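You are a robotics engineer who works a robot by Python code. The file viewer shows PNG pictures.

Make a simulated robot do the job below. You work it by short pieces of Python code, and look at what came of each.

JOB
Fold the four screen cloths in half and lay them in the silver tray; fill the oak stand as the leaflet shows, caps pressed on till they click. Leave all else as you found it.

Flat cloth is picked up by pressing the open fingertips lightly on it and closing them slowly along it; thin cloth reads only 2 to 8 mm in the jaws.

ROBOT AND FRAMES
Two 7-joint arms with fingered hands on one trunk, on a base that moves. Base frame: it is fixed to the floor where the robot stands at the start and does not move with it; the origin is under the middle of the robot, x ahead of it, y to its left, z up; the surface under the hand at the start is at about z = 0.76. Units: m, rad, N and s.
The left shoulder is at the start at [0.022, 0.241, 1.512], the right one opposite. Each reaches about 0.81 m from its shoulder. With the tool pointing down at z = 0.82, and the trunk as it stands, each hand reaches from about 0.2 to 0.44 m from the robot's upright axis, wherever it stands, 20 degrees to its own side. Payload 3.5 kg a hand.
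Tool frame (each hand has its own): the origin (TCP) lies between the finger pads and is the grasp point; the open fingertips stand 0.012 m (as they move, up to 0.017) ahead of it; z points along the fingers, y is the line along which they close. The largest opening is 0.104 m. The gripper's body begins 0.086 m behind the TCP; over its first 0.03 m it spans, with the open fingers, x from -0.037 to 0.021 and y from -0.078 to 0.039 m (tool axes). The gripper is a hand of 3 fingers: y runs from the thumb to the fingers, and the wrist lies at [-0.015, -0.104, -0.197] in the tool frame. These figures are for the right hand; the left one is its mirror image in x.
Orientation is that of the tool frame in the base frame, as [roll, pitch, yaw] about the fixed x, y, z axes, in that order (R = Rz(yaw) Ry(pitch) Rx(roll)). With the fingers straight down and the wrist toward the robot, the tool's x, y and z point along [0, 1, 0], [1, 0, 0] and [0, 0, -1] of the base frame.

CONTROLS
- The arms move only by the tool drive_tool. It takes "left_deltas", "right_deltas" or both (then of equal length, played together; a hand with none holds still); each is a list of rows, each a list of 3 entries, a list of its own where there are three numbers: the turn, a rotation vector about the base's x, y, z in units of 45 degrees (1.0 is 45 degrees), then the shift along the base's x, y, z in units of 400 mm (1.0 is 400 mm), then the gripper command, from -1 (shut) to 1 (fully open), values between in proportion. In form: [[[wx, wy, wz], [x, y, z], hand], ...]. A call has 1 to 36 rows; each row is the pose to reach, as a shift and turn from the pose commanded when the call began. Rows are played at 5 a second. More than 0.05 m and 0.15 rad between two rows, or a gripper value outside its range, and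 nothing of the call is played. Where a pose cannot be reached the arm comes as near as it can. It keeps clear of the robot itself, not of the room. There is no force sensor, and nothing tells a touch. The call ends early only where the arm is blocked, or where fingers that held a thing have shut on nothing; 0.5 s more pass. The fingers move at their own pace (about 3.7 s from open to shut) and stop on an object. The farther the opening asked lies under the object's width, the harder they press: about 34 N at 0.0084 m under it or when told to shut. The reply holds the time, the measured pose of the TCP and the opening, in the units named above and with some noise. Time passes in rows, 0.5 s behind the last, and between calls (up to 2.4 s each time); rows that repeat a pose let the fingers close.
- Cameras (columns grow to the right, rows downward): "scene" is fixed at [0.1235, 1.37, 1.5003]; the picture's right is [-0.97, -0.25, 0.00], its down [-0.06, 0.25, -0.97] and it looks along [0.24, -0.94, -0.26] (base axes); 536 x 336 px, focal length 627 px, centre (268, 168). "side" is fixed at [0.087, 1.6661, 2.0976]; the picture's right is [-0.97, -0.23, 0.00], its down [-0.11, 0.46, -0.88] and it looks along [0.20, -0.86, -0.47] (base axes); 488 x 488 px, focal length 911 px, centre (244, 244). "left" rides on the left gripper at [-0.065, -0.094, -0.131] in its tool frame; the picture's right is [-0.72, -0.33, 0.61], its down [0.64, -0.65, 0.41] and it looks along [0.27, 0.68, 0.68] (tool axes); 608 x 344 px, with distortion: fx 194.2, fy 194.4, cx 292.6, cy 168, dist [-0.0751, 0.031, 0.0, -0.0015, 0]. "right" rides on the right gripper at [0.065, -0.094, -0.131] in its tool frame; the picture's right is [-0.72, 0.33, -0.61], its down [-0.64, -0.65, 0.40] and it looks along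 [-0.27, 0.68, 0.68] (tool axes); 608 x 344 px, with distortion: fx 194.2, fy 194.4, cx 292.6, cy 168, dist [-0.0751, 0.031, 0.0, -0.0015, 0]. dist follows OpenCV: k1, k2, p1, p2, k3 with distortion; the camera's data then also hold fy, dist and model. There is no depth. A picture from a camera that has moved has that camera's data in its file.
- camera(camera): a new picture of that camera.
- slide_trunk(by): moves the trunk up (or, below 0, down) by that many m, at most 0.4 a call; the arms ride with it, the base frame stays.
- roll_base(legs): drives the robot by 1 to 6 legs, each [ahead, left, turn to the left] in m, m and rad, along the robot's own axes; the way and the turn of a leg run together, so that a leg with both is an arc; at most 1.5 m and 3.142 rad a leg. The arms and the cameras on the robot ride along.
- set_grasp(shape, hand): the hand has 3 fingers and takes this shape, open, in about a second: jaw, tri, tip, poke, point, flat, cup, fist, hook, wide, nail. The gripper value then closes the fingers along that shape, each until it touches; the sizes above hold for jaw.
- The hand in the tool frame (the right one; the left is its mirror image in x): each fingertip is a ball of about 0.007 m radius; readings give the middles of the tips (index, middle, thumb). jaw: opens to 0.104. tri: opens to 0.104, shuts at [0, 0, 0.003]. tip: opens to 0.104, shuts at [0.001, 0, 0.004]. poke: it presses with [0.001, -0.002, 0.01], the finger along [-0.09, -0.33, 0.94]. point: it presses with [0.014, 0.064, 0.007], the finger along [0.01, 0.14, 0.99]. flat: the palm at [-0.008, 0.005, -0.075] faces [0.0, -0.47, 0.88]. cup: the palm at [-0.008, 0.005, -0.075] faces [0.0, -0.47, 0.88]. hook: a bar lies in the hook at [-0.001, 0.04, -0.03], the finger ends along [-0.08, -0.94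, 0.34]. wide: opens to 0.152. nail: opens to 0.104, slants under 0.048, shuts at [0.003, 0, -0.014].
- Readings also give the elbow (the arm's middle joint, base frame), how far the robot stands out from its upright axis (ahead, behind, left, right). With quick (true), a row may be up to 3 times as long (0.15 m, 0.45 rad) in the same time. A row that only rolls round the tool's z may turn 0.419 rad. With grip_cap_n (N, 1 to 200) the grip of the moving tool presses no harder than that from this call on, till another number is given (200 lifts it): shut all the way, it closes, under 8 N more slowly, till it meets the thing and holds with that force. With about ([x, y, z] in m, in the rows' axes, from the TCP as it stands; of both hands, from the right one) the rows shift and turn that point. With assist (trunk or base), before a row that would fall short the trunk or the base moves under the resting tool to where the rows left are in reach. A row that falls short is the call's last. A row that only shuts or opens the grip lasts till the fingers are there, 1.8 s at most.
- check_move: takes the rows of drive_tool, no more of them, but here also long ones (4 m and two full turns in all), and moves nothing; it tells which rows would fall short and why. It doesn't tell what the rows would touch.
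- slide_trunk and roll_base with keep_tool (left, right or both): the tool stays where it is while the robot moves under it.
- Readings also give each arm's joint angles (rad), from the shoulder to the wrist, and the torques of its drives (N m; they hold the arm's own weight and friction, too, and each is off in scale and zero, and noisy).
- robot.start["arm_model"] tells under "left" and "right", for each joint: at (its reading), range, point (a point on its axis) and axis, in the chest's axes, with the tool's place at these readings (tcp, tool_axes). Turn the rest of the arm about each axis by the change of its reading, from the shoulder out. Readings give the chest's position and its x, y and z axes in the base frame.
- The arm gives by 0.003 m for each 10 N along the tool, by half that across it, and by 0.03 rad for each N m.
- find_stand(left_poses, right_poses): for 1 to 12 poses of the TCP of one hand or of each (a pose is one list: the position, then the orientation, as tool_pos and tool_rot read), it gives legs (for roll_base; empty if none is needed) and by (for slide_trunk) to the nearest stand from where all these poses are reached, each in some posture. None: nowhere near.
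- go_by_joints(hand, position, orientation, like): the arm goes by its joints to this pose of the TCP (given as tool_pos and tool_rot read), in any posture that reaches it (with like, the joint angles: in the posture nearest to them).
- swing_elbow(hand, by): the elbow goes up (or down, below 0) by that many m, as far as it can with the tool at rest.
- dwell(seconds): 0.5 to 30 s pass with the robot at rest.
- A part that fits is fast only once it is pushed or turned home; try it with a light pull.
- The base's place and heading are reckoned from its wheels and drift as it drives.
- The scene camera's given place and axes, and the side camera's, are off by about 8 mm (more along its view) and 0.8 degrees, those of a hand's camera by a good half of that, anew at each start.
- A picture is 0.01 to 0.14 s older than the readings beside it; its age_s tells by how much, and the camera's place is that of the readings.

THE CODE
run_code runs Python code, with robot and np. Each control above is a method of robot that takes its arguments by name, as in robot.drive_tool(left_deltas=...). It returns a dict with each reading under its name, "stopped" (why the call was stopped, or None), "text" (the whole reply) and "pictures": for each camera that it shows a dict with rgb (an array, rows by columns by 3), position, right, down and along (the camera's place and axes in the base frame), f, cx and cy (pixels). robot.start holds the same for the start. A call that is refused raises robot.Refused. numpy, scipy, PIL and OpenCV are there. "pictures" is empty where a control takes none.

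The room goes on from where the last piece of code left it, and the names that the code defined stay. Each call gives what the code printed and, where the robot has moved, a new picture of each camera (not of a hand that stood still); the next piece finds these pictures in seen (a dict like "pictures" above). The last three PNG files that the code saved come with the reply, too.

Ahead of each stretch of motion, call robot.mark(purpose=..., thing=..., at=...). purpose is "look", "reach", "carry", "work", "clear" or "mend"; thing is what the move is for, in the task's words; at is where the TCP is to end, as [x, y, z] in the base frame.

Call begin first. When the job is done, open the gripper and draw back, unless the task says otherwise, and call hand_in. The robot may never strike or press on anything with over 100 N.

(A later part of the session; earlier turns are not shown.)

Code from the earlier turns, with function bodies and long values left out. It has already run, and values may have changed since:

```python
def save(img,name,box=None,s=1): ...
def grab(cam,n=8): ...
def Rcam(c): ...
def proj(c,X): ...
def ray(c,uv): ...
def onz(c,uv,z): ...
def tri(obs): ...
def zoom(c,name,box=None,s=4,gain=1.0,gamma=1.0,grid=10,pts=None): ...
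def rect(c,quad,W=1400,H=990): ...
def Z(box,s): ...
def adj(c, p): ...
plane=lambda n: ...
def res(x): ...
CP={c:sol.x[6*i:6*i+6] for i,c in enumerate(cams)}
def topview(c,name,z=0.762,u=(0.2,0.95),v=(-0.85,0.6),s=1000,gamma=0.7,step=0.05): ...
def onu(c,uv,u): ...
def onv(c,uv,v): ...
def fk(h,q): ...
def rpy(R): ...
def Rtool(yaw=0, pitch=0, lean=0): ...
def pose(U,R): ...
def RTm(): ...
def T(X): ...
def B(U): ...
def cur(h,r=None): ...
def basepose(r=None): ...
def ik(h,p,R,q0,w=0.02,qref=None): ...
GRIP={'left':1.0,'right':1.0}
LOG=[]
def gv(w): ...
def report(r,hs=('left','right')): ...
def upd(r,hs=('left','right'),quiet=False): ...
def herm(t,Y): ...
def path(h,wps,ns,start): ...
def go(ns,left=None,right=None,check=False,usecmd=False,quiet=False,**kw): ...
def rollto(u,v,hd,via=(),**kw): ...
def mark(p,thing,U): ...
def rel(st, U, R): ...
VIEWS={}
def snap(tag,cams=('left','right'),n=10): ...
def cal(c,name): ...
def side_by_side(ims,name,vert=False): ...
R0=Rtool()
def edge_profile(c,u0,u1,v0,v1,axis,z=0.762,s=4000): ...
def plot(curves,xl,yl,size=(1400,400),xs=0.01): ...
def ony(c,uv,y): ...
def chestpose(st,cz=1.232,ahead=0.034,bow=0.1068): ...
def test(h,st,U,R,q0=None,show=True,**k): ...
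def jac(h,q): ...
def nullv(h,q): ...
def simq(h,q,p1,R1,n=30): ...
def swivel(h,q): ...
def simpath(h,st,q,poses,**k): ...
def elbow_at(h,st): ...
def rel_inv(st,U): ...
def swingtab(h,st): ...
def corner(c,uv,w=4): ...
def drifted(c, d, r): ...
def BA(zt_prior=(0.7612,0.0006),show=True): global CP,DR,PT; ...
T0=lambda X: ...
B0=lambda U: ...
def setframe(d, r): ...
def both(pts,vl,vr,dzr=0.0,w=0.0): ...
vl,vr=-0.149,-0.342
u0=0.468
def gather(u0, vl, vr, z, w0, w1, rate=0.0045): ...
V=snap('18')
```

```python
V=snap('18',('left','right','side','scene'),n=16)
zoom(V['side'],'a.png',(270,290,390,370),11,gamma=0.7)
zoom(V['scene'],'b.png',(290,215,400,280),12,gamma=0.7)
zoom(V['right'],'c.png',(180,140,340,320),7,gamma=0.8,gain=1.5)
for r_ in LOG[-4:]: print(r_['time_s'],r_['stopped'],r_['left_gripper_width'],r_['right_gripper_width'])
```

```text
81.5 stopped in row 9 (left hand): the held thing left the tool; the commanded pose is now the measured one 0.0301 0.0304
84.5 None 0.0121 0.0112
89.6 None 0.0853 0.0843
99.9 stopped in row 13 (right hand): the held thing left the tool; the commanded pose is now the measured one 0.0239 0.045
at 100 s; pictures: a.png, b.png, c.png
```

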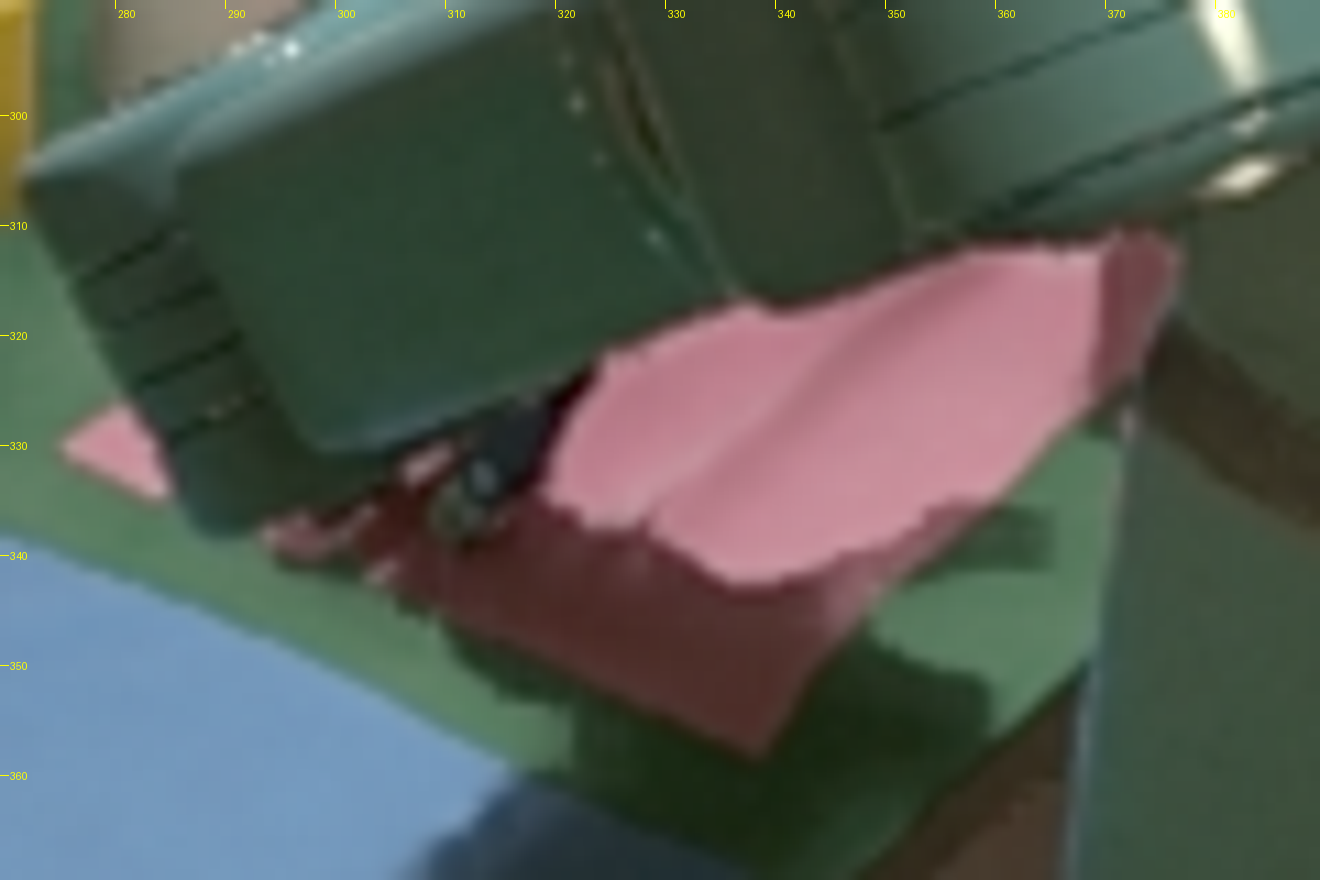

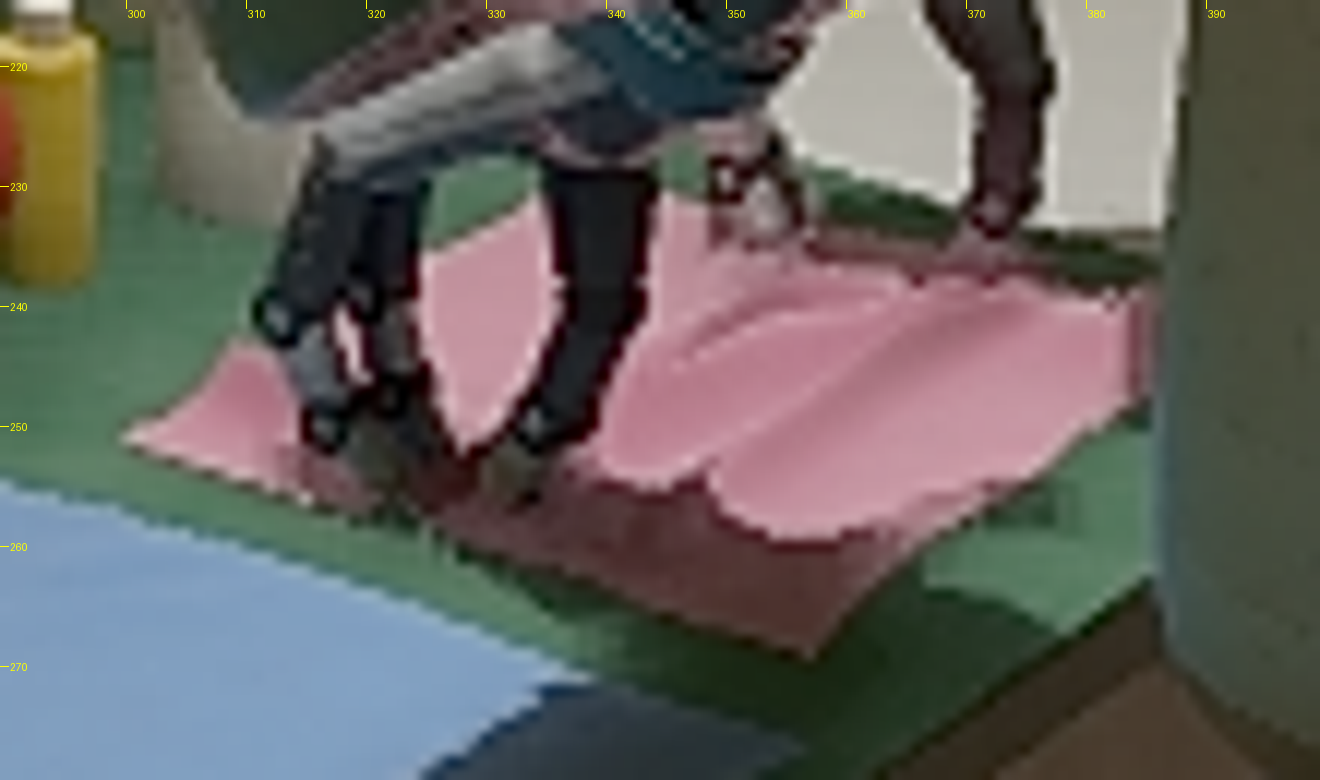

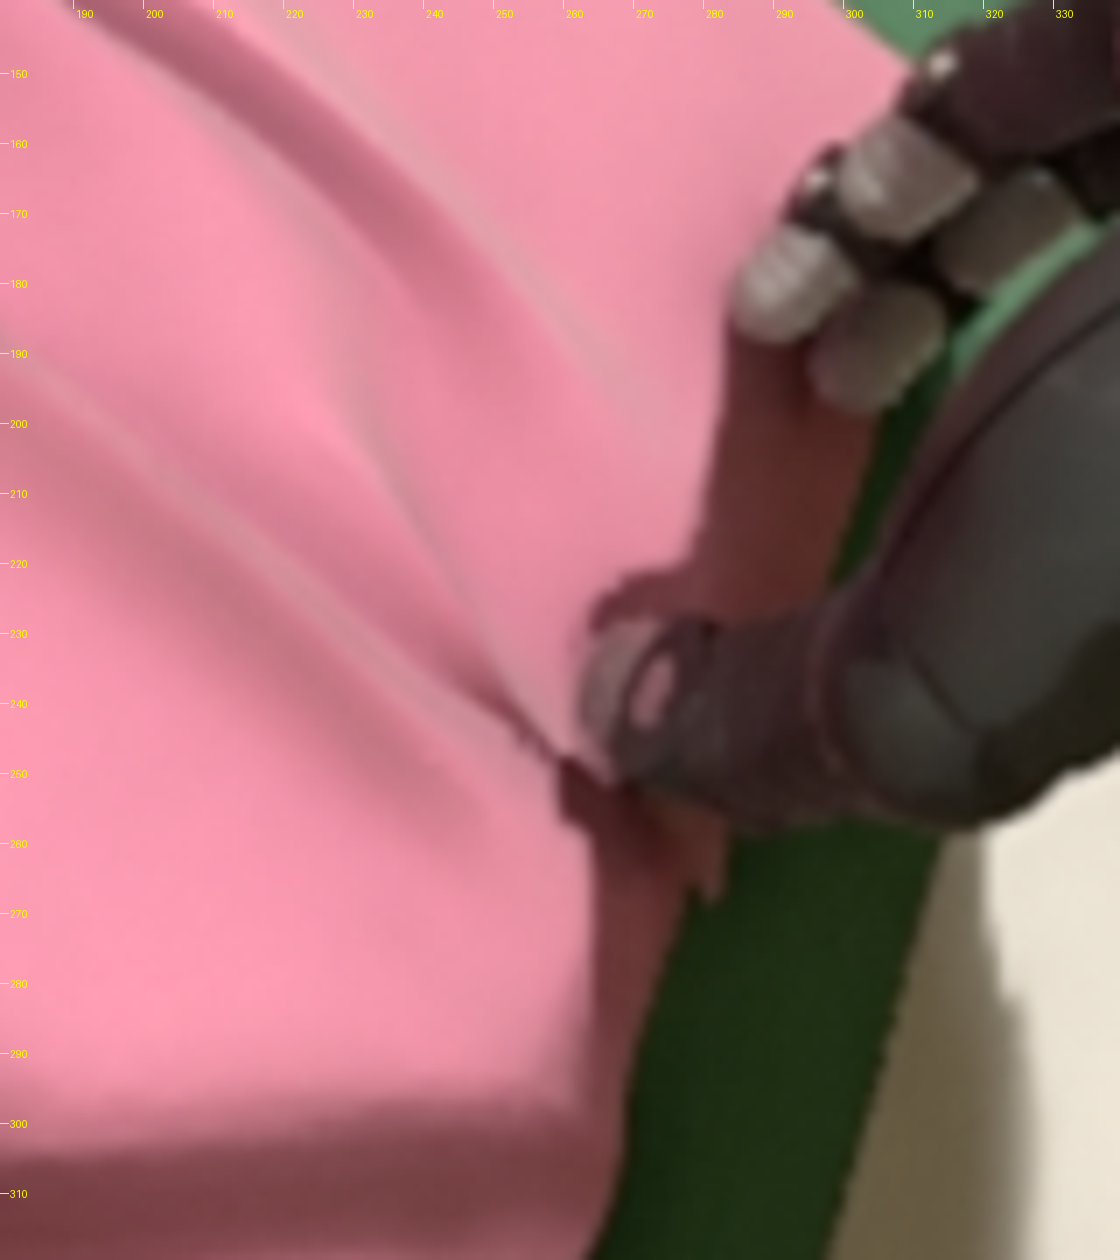

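```python
cl=cal(V['left'],'left'); cr=cal(V['right'],'right')
zl=Z((250,0),4); zr=Z((0,0),4)
for n,a,b in [('peak',(114,541),(750,119)),('peakfootR',(150,557),(752,180)),('kink',(205,485),(855,248)),('shadowkink',(295,762),(435,278)),('shadow2',(257,728),(463,222)),('shadow3',(375,938),(330,345))]:
    X,r=tri([(cl,zl(*a)),(cr,zr(*b))]); print(n,T(X).round(4),r)
print('farL',T(onz(cr,zr(622,36),0.7615)),'farR',T(onz(cl,zl(645,42),0.7615)))
sd=adj(V['side'],CP['side']); print([T0(onz(sd,uv,0.7615)).round(3) for uv in [(275.3,330),(339,358.5),(294,339),(298,341),(303,342),(306,345)]])
zoom(V['left'],'a.png',(255,150,345,250),12,gamma=0.7,gain=2.2)
zoom(V['right'],'b.png',(0,0,200,110),7,gamma=0.7,gain=2.2)
```

```text
peak [ 0.5464 -0.1711  0.7803] [array([-0.2, -0.1]), array([-0.1,  0.2])]
peakfootR [ 0.5515 -0.1727  0.7638] [array([0.1, 0.1]), array([ 0.1, -0.2])]
kink [ 0.5639 -0.1971  0.7603] [array([-0.2, -0.2]), array([-0.2,  0.3])]
shadowkink [ 0.4615 -0.1803  0.7719] [array([-0.9, -1. ]), array([-1.2,  1. ])]
shadow2 [ 0.4671 -0.1797  0.7811] [array([-1. , -1.2]), array([-1.3,  1.3])]
shadow3 [ 0.4376 -0.1754  0.7595] [array([ -4.1, -13.2]), array([-22.1,   3.7])]
farL [ 0.56060317 -0.12772484  0.7615    ] farR [ 0.56845859 -0.35490653  0.7615    ]
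[array([ 0.56 , -0.132,  0.761]), array([ 0.356, -0.119,  0.761]), array([ 0.497, -0.125,  0.761]), array([ 0.483, -0.124,  0.761]), array([ 0.47 , -0.128,  0.761]), array([ 0.456, -0.12 ,  0.761])]
at 100 s; pictures: a.png, b.png
```

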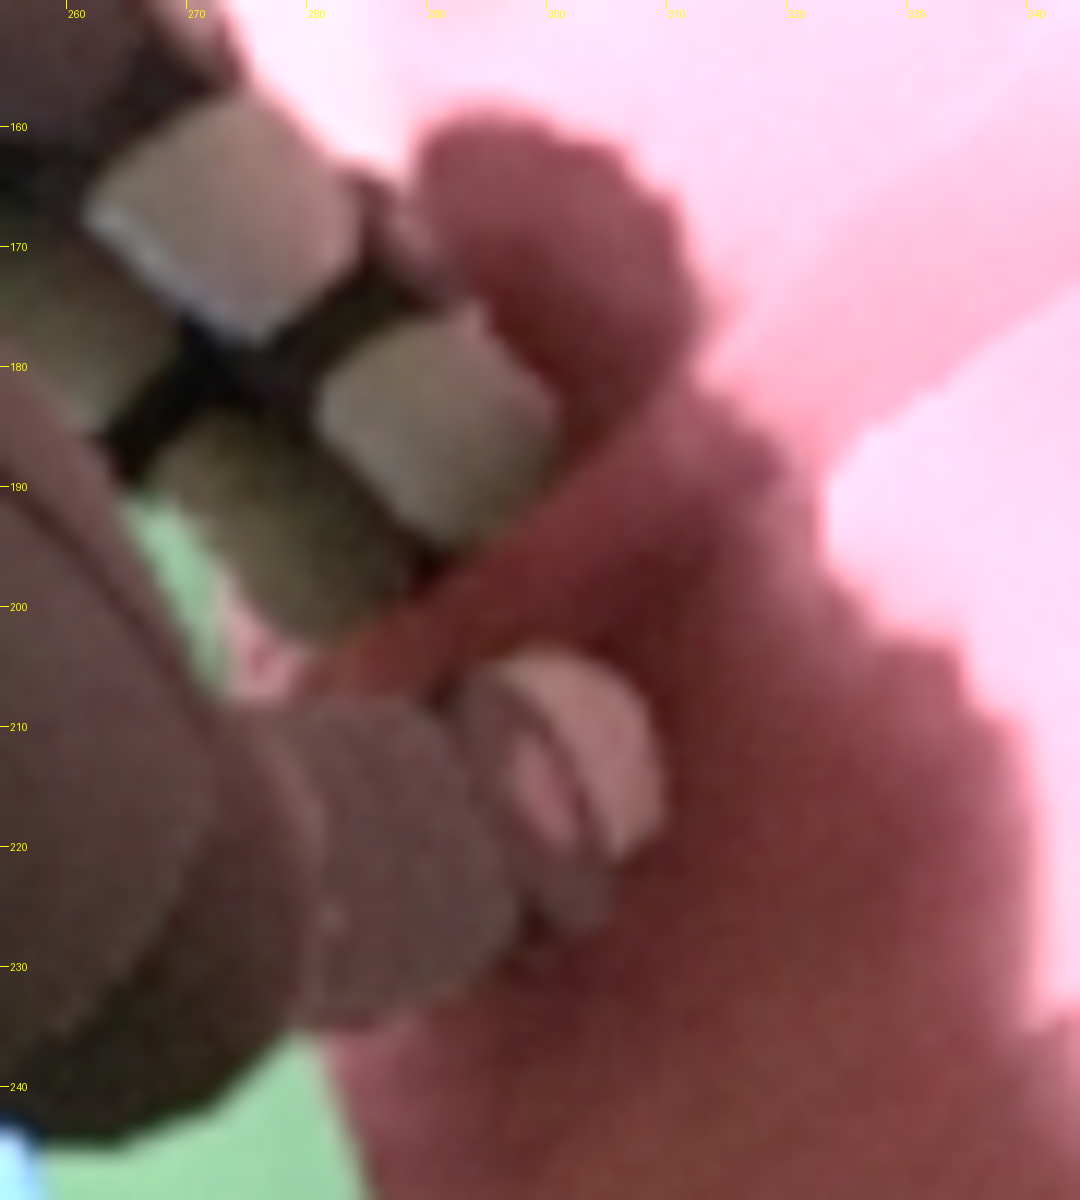

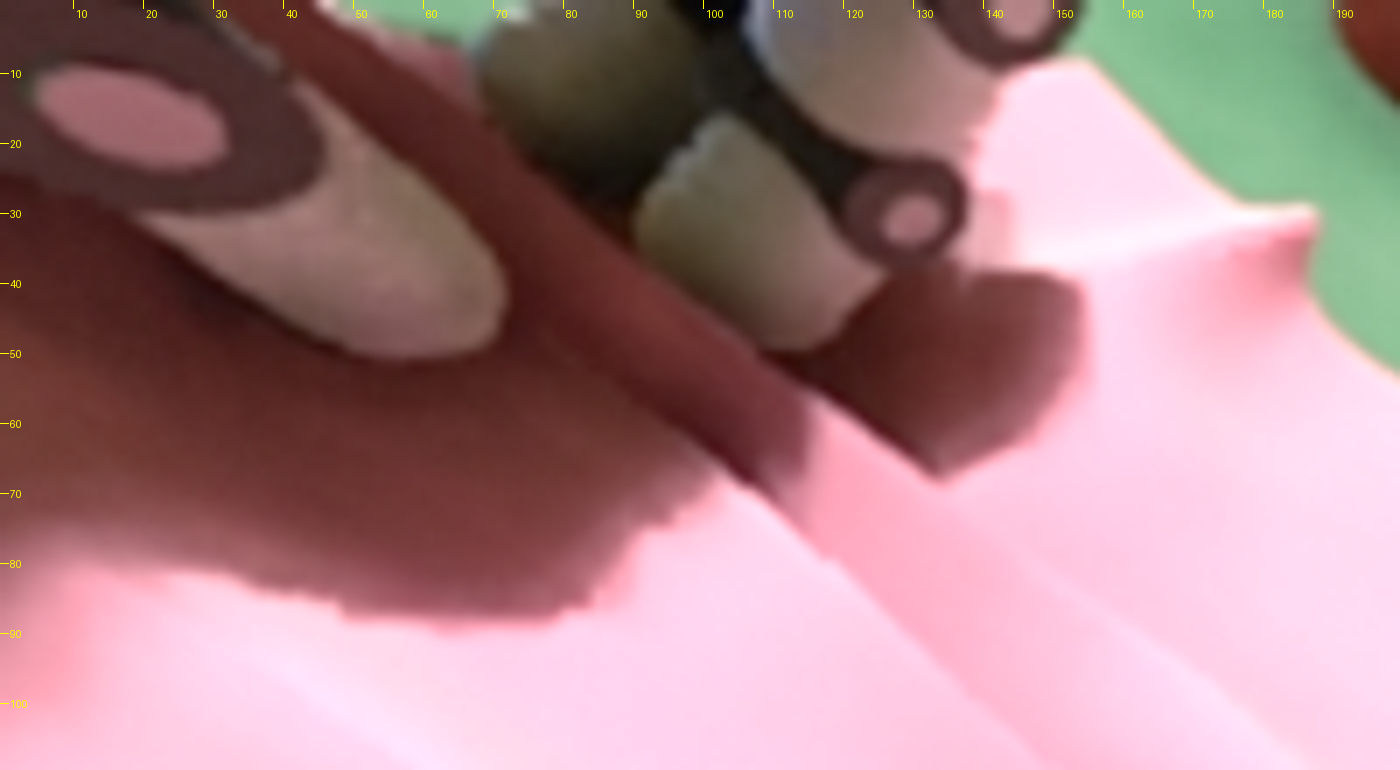

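```python
GRIP['left']=gv(0.024); GRIP['right']=gv(0.045)
mark('work','pink screen cloth',[0.47,-0.149,0.84])
r=go([4,2],left=[([0.470,vl,0.7725],R0,0.0),(None,None,0.0)],right=[([0.468,vr,0.80],R0,0.05),([0.468,vr,0.81],R0,0.05)])
r=go([2,5],left=[([0.470,vl-0.001,0.783],R0,0.0),([0.470,vl-0.005,0.84],R0,0.0)])
V=snap('19')
zoom(V['left'],'a.png',(250,0,608,344),3.5,gamma=0.6,grid=20)
zoom(V['right'],'b.png',(0,0,340,344),3.5,gamma=0.6,grid=20)
```

```text
t 101.7 stopped None base [ -0.029   0.022 -19.907] chest z 1.2326 out [0.66, 0.24, 0.3, 0.39]
  left [ 0.4698 -0.1487  0.7717] z-axis [-0.002  0.002 -1.   ] y-axis [ 1.    -0.001 -0.002] w 0.0065 elbow [0.324 0.134 1.038] q [ 0.98  0.05 -1.44  1.18  0.23 -1.38  1.62] 
     tips [[-0.0062, 0.0121, 0.0027], [0.0112, 0.0087, 0.0019], [0.0007, 0.002, -0.0022]] tau [14.9, -1.6, 4.93, 3.67, -0.55, 0.12, 0.04]
  right [ 0.4679 -0.3426  0.81  ] z-axis [ 0.004  0.002 -1.   ] y-axis [ 1.    -0.001  0.004] w 0.0493 elbow [ 0.083 -0.358  0.995] q [ 0.66  0.31 -0.51  1.34  0.47 -1.05  0.06] 
     tips [[0.0056, 0.0324, 0.0044], [-0.0109, 0.0312, 0.0042], [0.0009, -0.0325, 0.0032]] tau [13.33, 0.96, 3.51, 5.03, 0.05, 0.62, 0.03]
t 103.6 stopped None base [ -0.029   0.022 -19.907] chest z 1.2326 out [0.66, 0.24, 0.3, 0.39]
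  left [ 0.4701 -0.1539  0.8401] z-axis [-0.002  0.    -1.   ] y-axis [ 1.    -0.001 -0.002] w 0.0056 elbow [0.341 0.14  1.056] q [ 1.04  0.08 -1.36  1.36  0.28 -1.56  1.57] 
     tips [[-0.0081, 0.0124, 0.0026], [0.0105, 0.0079, 0.0018], [-0.001, 0.0023, -0.0013]] tau [16.4, -1.76, 5.87, 3.23, -0.59, 0.01, -0.06]
at 104 s; pictures: scene, right, left, side, a.png, b.png
```

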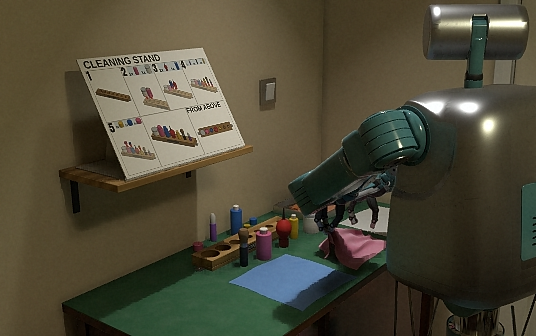

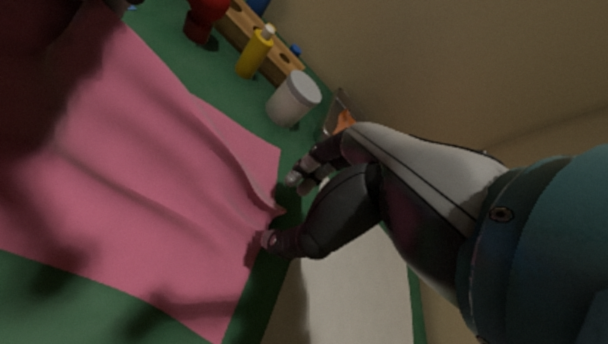

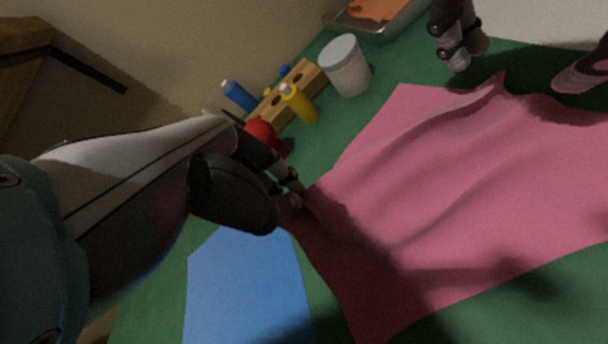

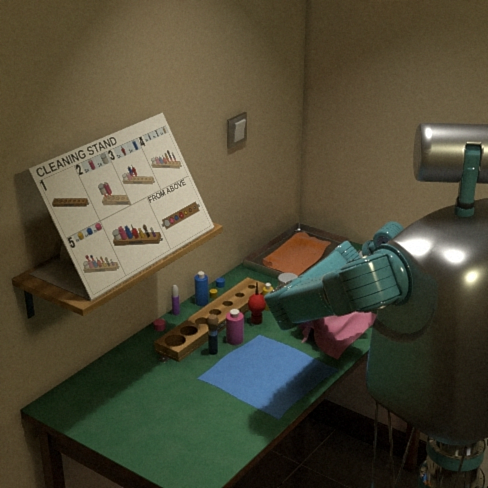

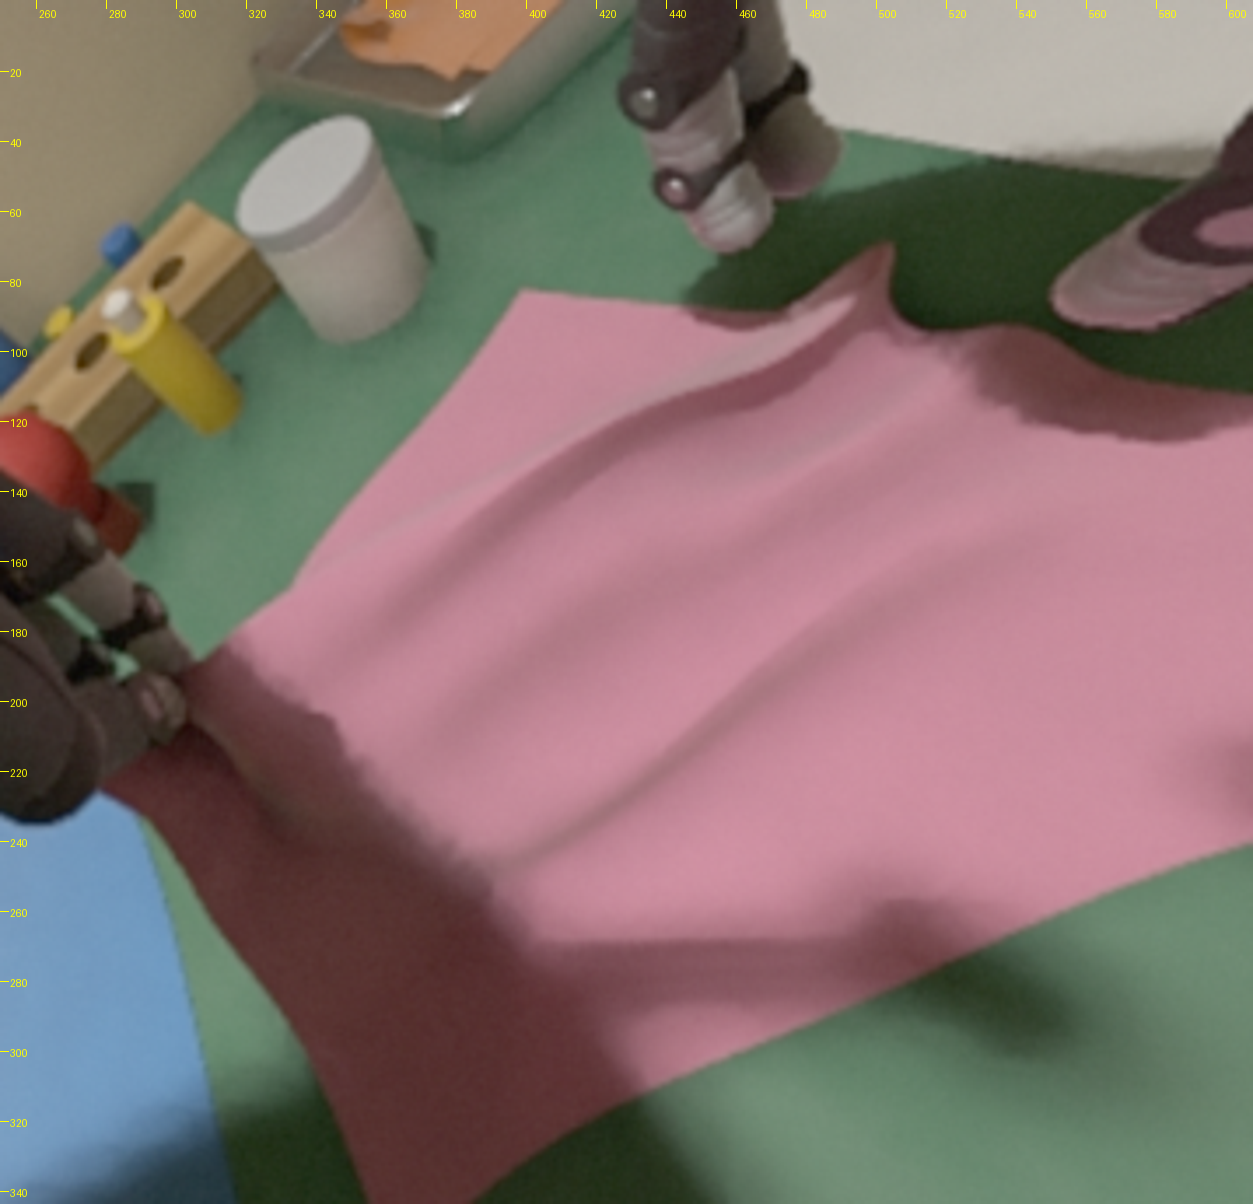

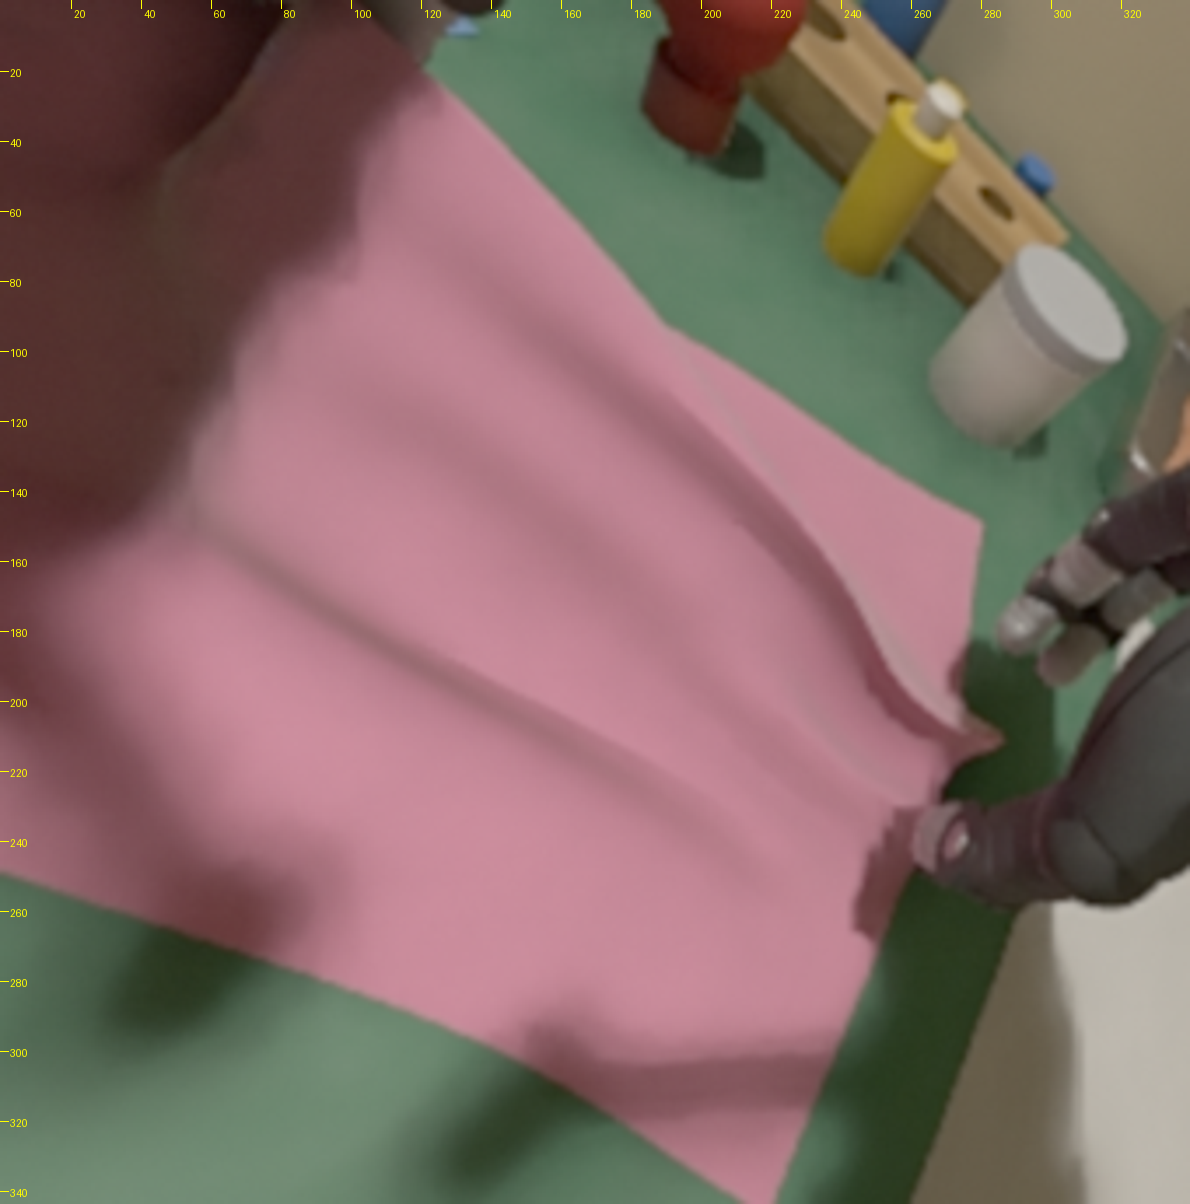

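```python
cl=cal(V['left'],'left'); cr=cal(V['right'],'right')
zl=Z((250,0),3.5); zr=Z((0,0),3.5)
for n,a,b in [('peak',(890,242),(1006,740)),('farR',(521,290),(984,522)),('sh',(853,295),(965,725)),('footN',(915,328),(940,795))]:
    X,r=tri([(cl,zl(*a)),(cr,zr(*b))]); print(n,T(X).round(4),r)
print('near edge',[T(onz(cr,zr(*p),0.7615)).round(3) for p in [(745,1200),(780,1195),(500,1040),(0,872)]])
def curve3(sl,sr):
    sr=np.array(sr,float); dens=np.vstack([np.linspace(sr[i],sr[i+1],30) for i in range(len(sr)-1)])
    for a in sl:
        best=min(((np.linalg.norm(tri([(cl,zl(*a)),(cr,zr(*b))])[1]),i) for i,b in enumerate(dens)))
        print(a,T(tri([(cl,zl(*a)),(cr,zr(*dens[best[1]]))])[0]).round(4),round(best[0],1))
curve3([(600,420),(680,385),(750,355),(800,328),(850,297)],[(700,370),(770,470),(840,570),(890,650),(930,695),(965,725)])
side_by_side([topview(cal(V[h],h),None,z=0.7615,u=(0.28,0.68),v=(-0.44,-0.04),s=1800,gamma=0.6) for h in ('left','right')],'c.png')
```

```text
peak [ 0.4805 -0.3602  0.784 ] [array([-0.1, -0.3]), array([-0.2,  0.2])]
farR [ 0.5712 -0.3244  0.7611] [array([-0.1, -0.3]), array([-0.2,  0.1])]
sh [ 0.4743 -0.3452  0.7857] [array([-0.2, -0.5]), array([-0.4,  0.3])]
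footN [ 0.4707 -0.362   0.7543] [array([1.2, 1.6]), array([ 1.2, -1.1])]
near edge [array([ 0.363, -0.358,  0.762]), array([ 0.366, -0.365,  0.762]), array([ 0.369, -0.297,  0.762]), array([ 0.365, -0.224,  0.762])]
(600, 420) [ 0.7102 -0.426   0.4365] 0.0
(680, 385) [ 0.5349 -0.3514  0.6986] 0.0
(750, 355) [ 0.4836 -0.3289  0.7754] 0.0
(800, 328) [ 0.4745 -0.3326  0.7872] 0.0
(850, 297) [ 0.4684 -0.3372  0.7959] 0.0
at 104 s; pictures: c.png
```

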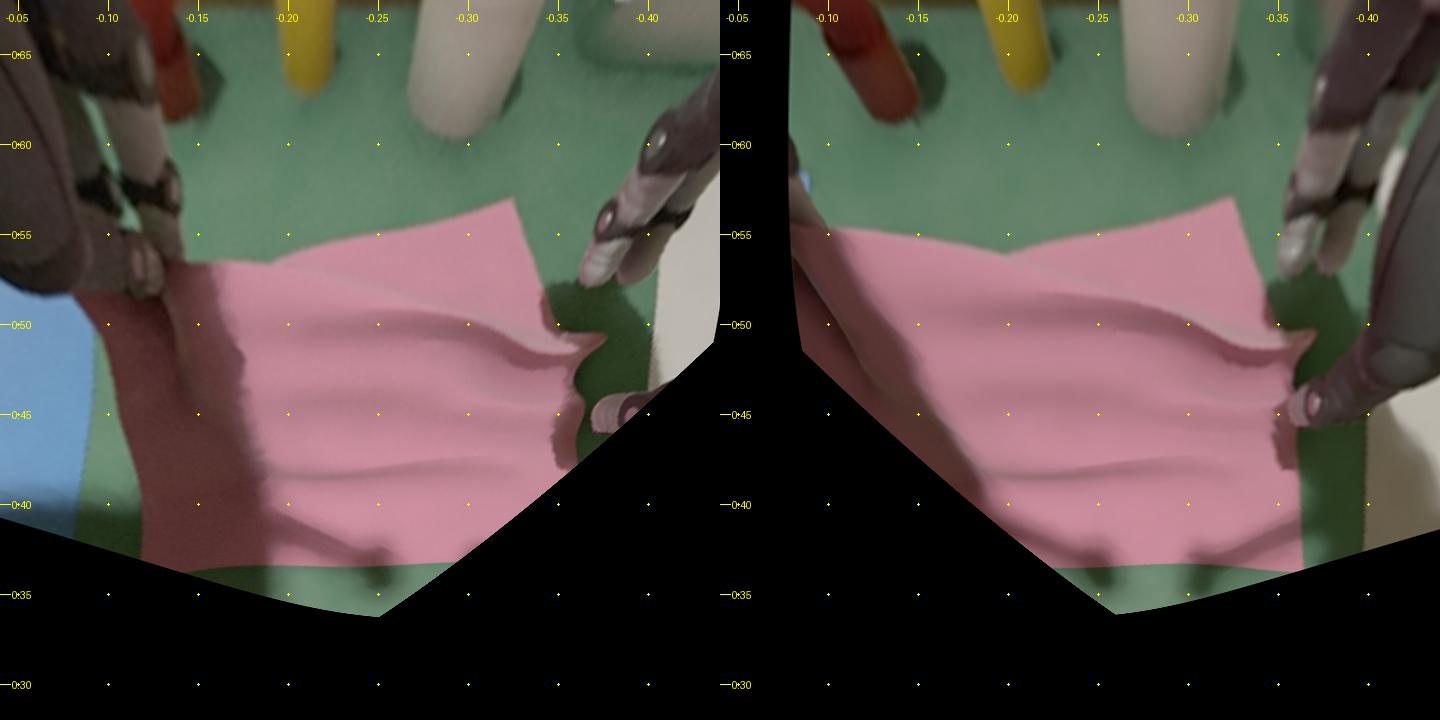

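```python
r=go([5,7,2],right=[([0.477,-0.333,0.775],R0,0.036),([0.477,-0.333,0.7745],R0,0.0),(None,None,0.0)])
V=snap('20')
zoom(V['left'],'a.png',(380,0,608,200),5,gamma=0.6,grid=20)
if r['stopped'] is None and r['right_gripper_width']>0.0025:
    r=go([4,6],left=[([0.463,-0.152,0.86],Rtool(0,3),0.0),([0.45,-0.152,0.935],Rtool(0,10),0.0)],right=[([0.47,-0.327,0.815],Rtool(0,3),0.0),([0.45,-0.331,0.935],Rtool(0,10),0.0)])
    V=snap('21',('left','right','side','scene'))
    zoom(V['left'],'b.png',(250,0,608,344),3.5,gamma=0.6,grid=20)
    zoom(V['right'],'c.png',(0,0,340,344),3.5,gamma=0.6,grid=20)
```

```text
t 107.7 stopped None base [ -0.029   0.022 -19.907] chest z 1.2326 out [0.65, 0.24, 0.3, 0.37]
  right [ 0.4775 -0.3332  0.7741] z-axis [-0.006 -0.004 -1.   ] y-axis [ 1.     0.001 -0.006] w 0.0053 elbow [ 0.095 -0.343  0.993] q [ 0.67  0.25 -0.54  1.18  0.44 -0.94  0.04] 
     tips [[0.0072, 0.0128, 0.0039], [-0.0101, 0.0037, 0.001], [0.0037, 0.0, -0.0014]] tau [13.36, 0.54, 3.11, 5.58, 0.02, 0.62, 0.09]
t 110.5 stopped None base [ -0.029   0.022 -19.907] chest z 1.2332 out [0.61, 0.24, 0.3, 0.42]
  left [ 0.4502 -0.1521  0.9352] z-axis [ 0.174 -0.003 -0.985] y-axis [ 0.985 -0.002  0.174] w 0.0056 elbow [0.358 0.138 1.084] q [ 1.15  0.1  -1.4   1.66  0.22 -1.86  1.64] 
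     tips [[-0.0081, 0.0124, 0.0026], [0.0105, 0.0079, 0.0018], [-0.001, 0.0023, -0.0013]] tau [16.14, -1.66, 6.48, 2.63, -0.74, 0.05, -0.04]
  right [ 0.4503 -0.3311  0.9353] z-axis [ 0.177  0.002 -0.984] y-axis [ 0.984 -0.003  0.177] w 0.0025 elbow [ 0.059 -0.381  0.997] q [ 0.61  0.4  -0.42  1.81  0.47 -1.26  0.19] 
     tips [[0.0072, 0.0128, 0.0039], [-0.0096, 0.0023, 0.0012], [0.0037, 0.0, -0.0014]] tau [12.51, 1.12, 3.84, 4.68, -0.03, 0.7, 0.08]
at 111 s; pictures: scene, right, left, side, a.png, b.png, c.png
```

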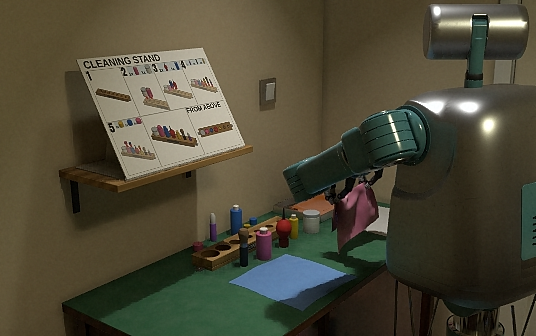

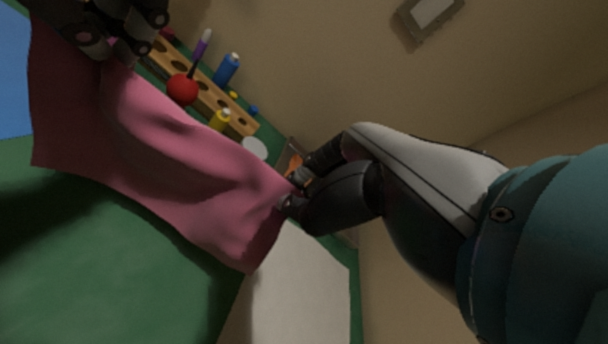

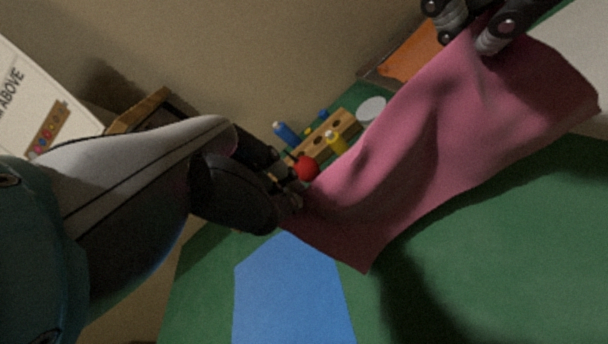

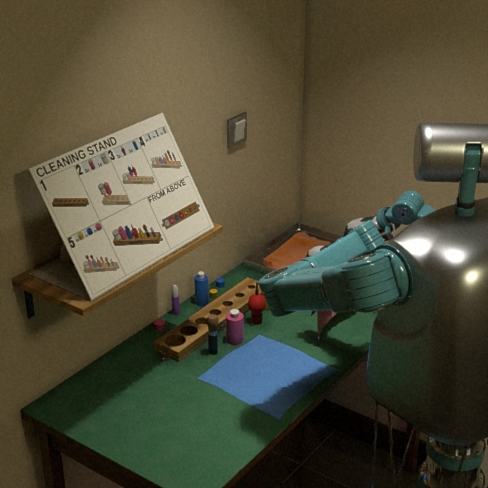

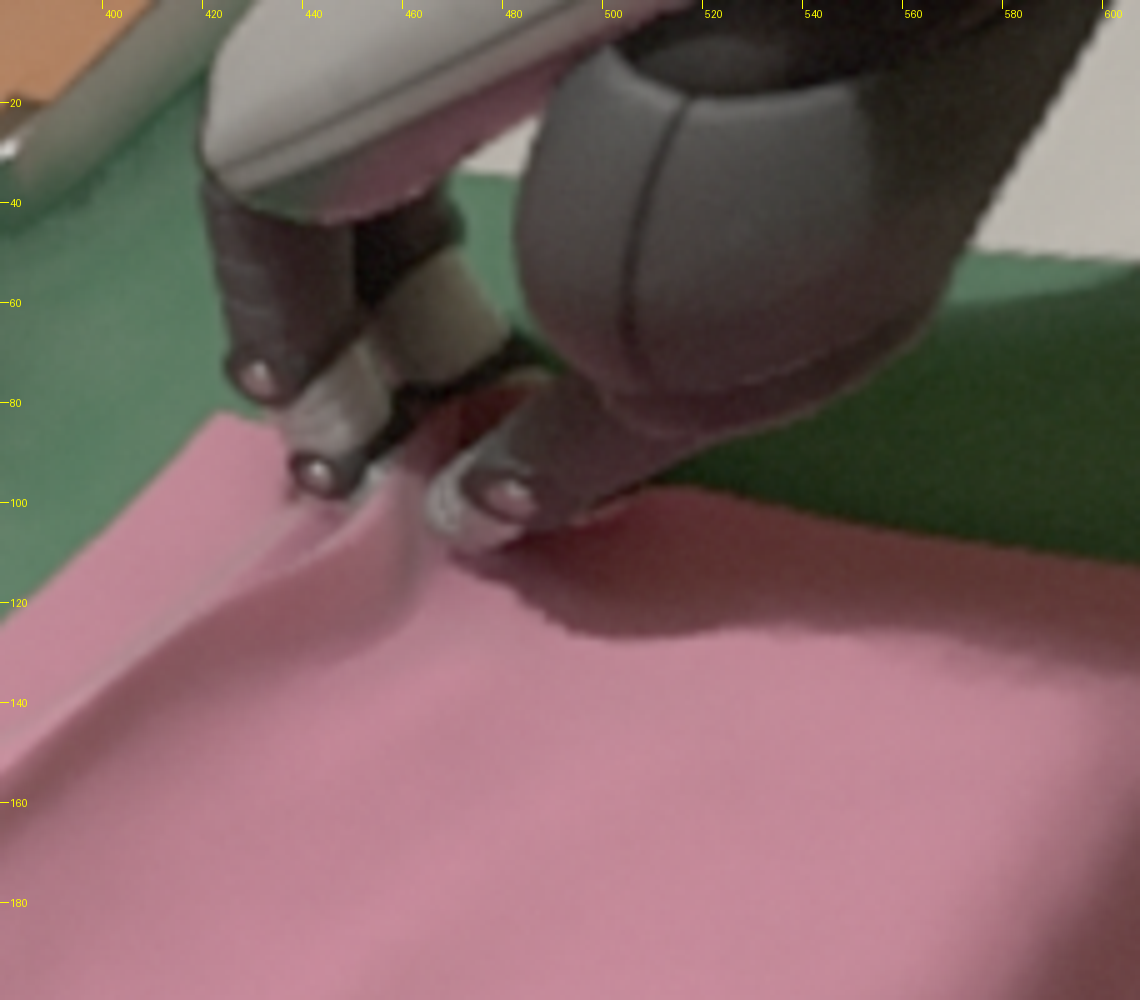

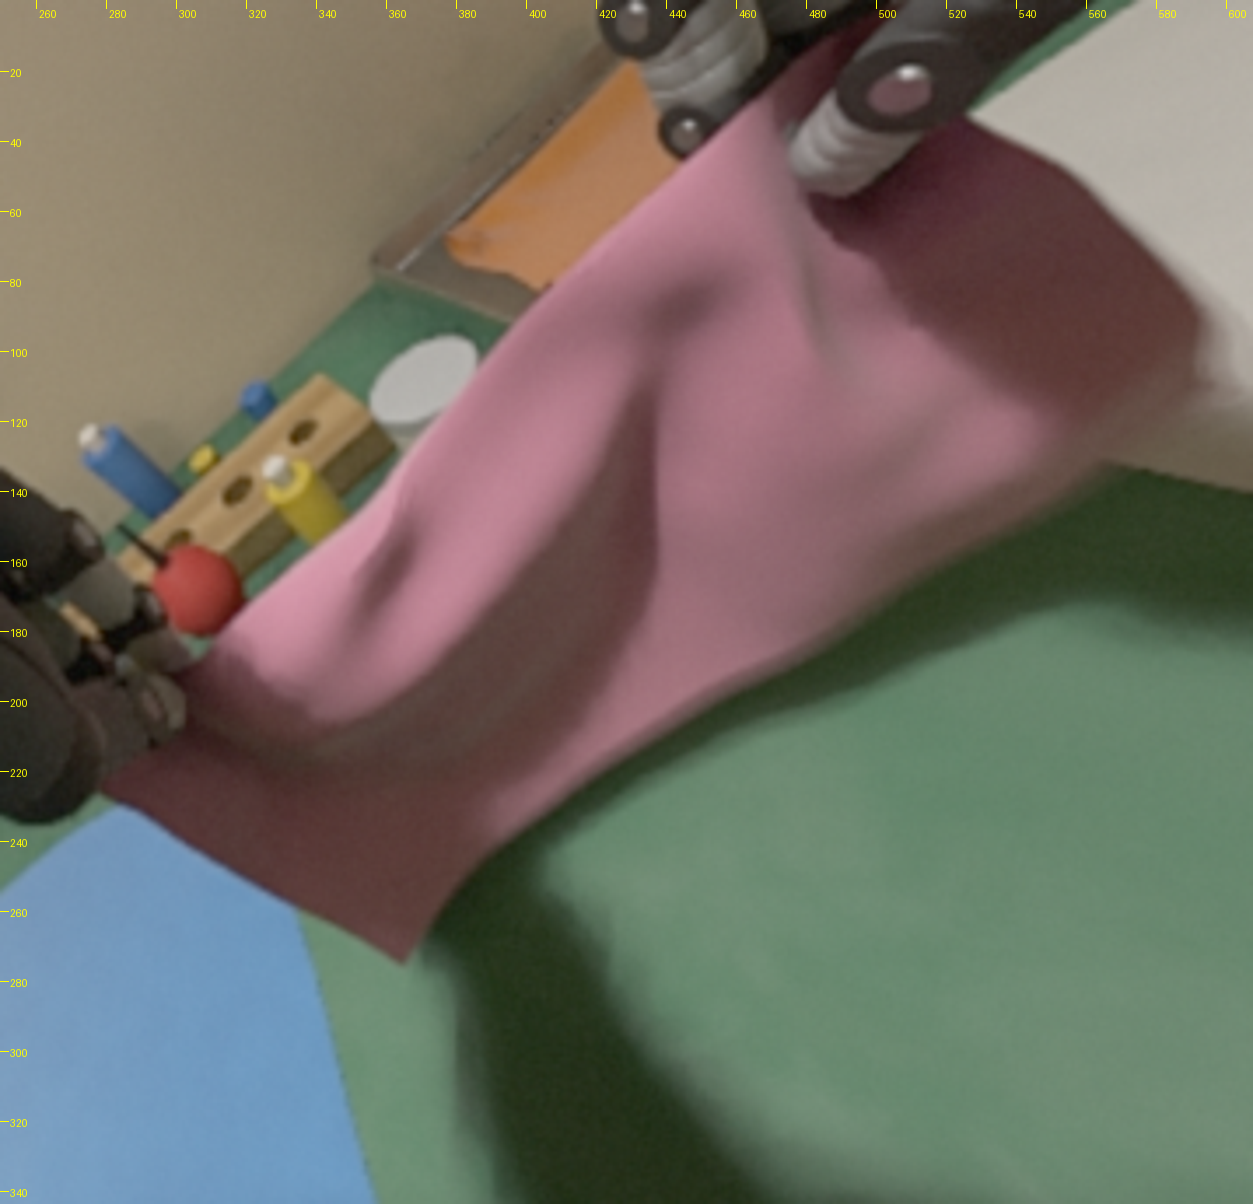

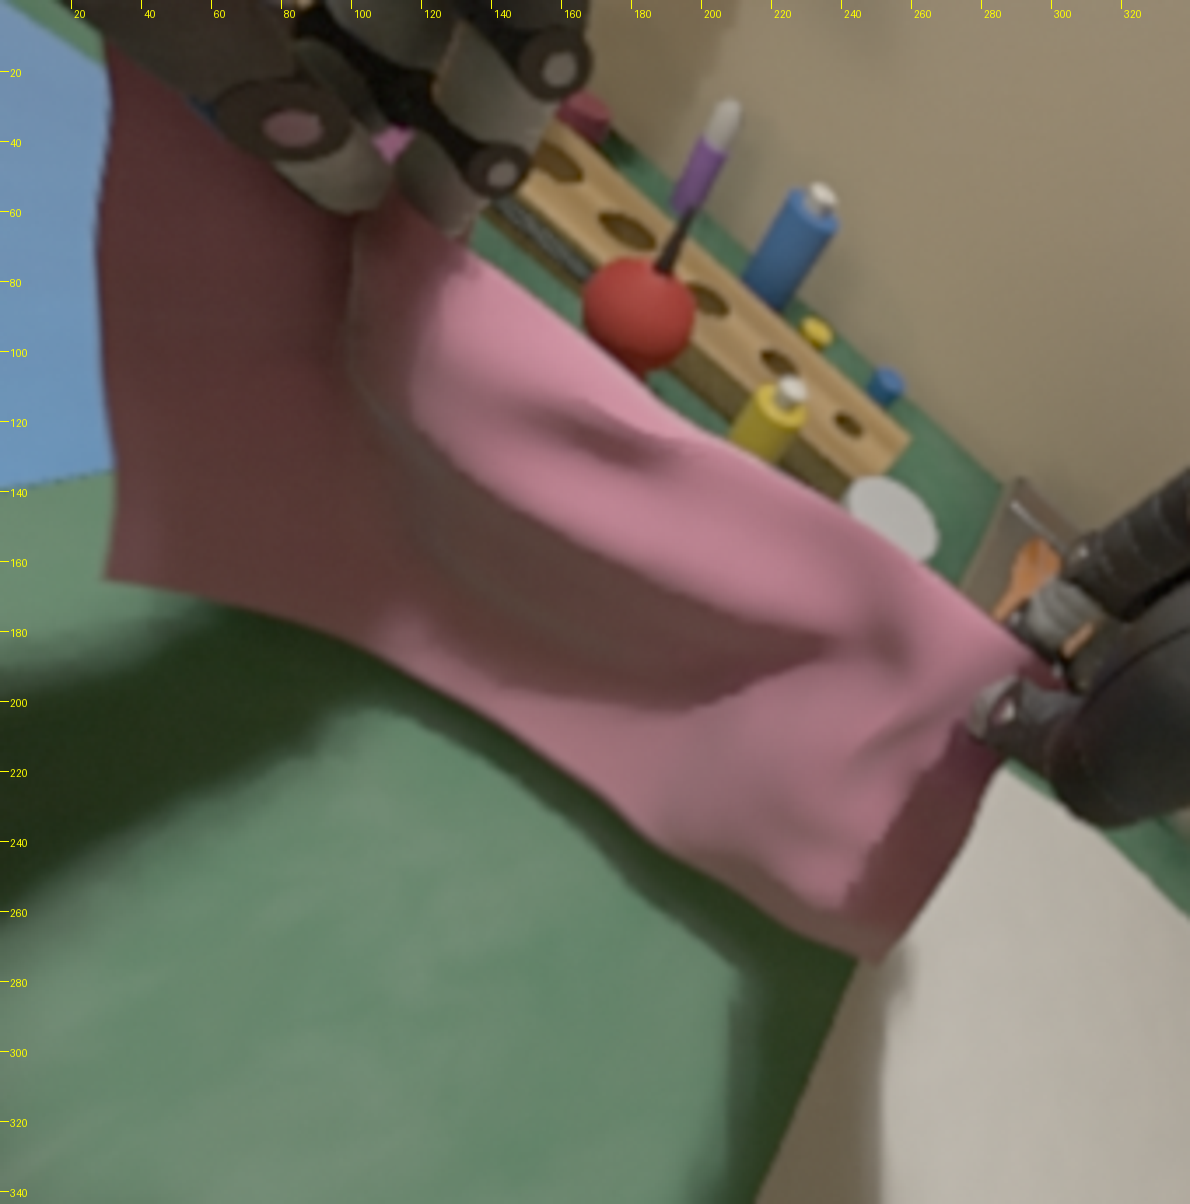

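```python
cl=cal(V['left'],'left'); cr=cal(V['right'],'right')
for n,a,b in [('nearL',(404,964),(104,579)),('nearR',(1215,385),(877,962))]:
    X,r=tri([(cl,zl(*a)),(cr,zr(*b))]); print(n,T(X).round(4),r)
zoom(V['scene'],'a.png',(300,160,400,270),9,gamma=0.6)
zoom(VIEWS['18']['side'],'b.png',(235,215,365,290),10,gamma=0.6)
mark('carry','pink screen cloth',[0.785,-0.514,0.786])
upd(robot.swing_elbow(hand='right',by=-0.03),('right',))
print(elbow_at('right',(0.21,-0.245,-20)),elbow_at('left',(0.21,-0.245,-20)))
```

```text
nearL [ 0.4238 -0.1371  0.7918] [array([0.1, 0.2]), array([ 0.4, -0.2])]
nearR [ 0.4279 -0.3733  0.8329] [array([1.7, 0.5]), array([ 0.4, -0.6])]
t 112.4 stopped None base [ -0.029   0.022 -19.907] chest z 1.2324 out [0.61, 0.24, 0.3, 0.35]
  right [ 0.4503 -0.3311  0.9352] z-axis [ 0.177  0.002 -0.984] y-axis [ 0.984 -0.002  0.177] w 0.0025 elbow [ 0.07  -0.324  0.972] q [ 0.54  0.18 -0.2   1.81  0.35 -1.37 -0.04] 
     tips [[0.0072, 0.0128, 0.0039], [-0.0096, 0.0023, 0.0012], [0.0037, 0.0, -0.0014]] tau [12.07, 1.03, 1.76, 5.84, 0.0, 0.69, 0.16]
[ 0.30900558 -0.59117163  0.972     ] [ 0.59786962 -0.12960303  1.083     ]
at 112 s; pictures: scene, side, a.png, b.png
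```

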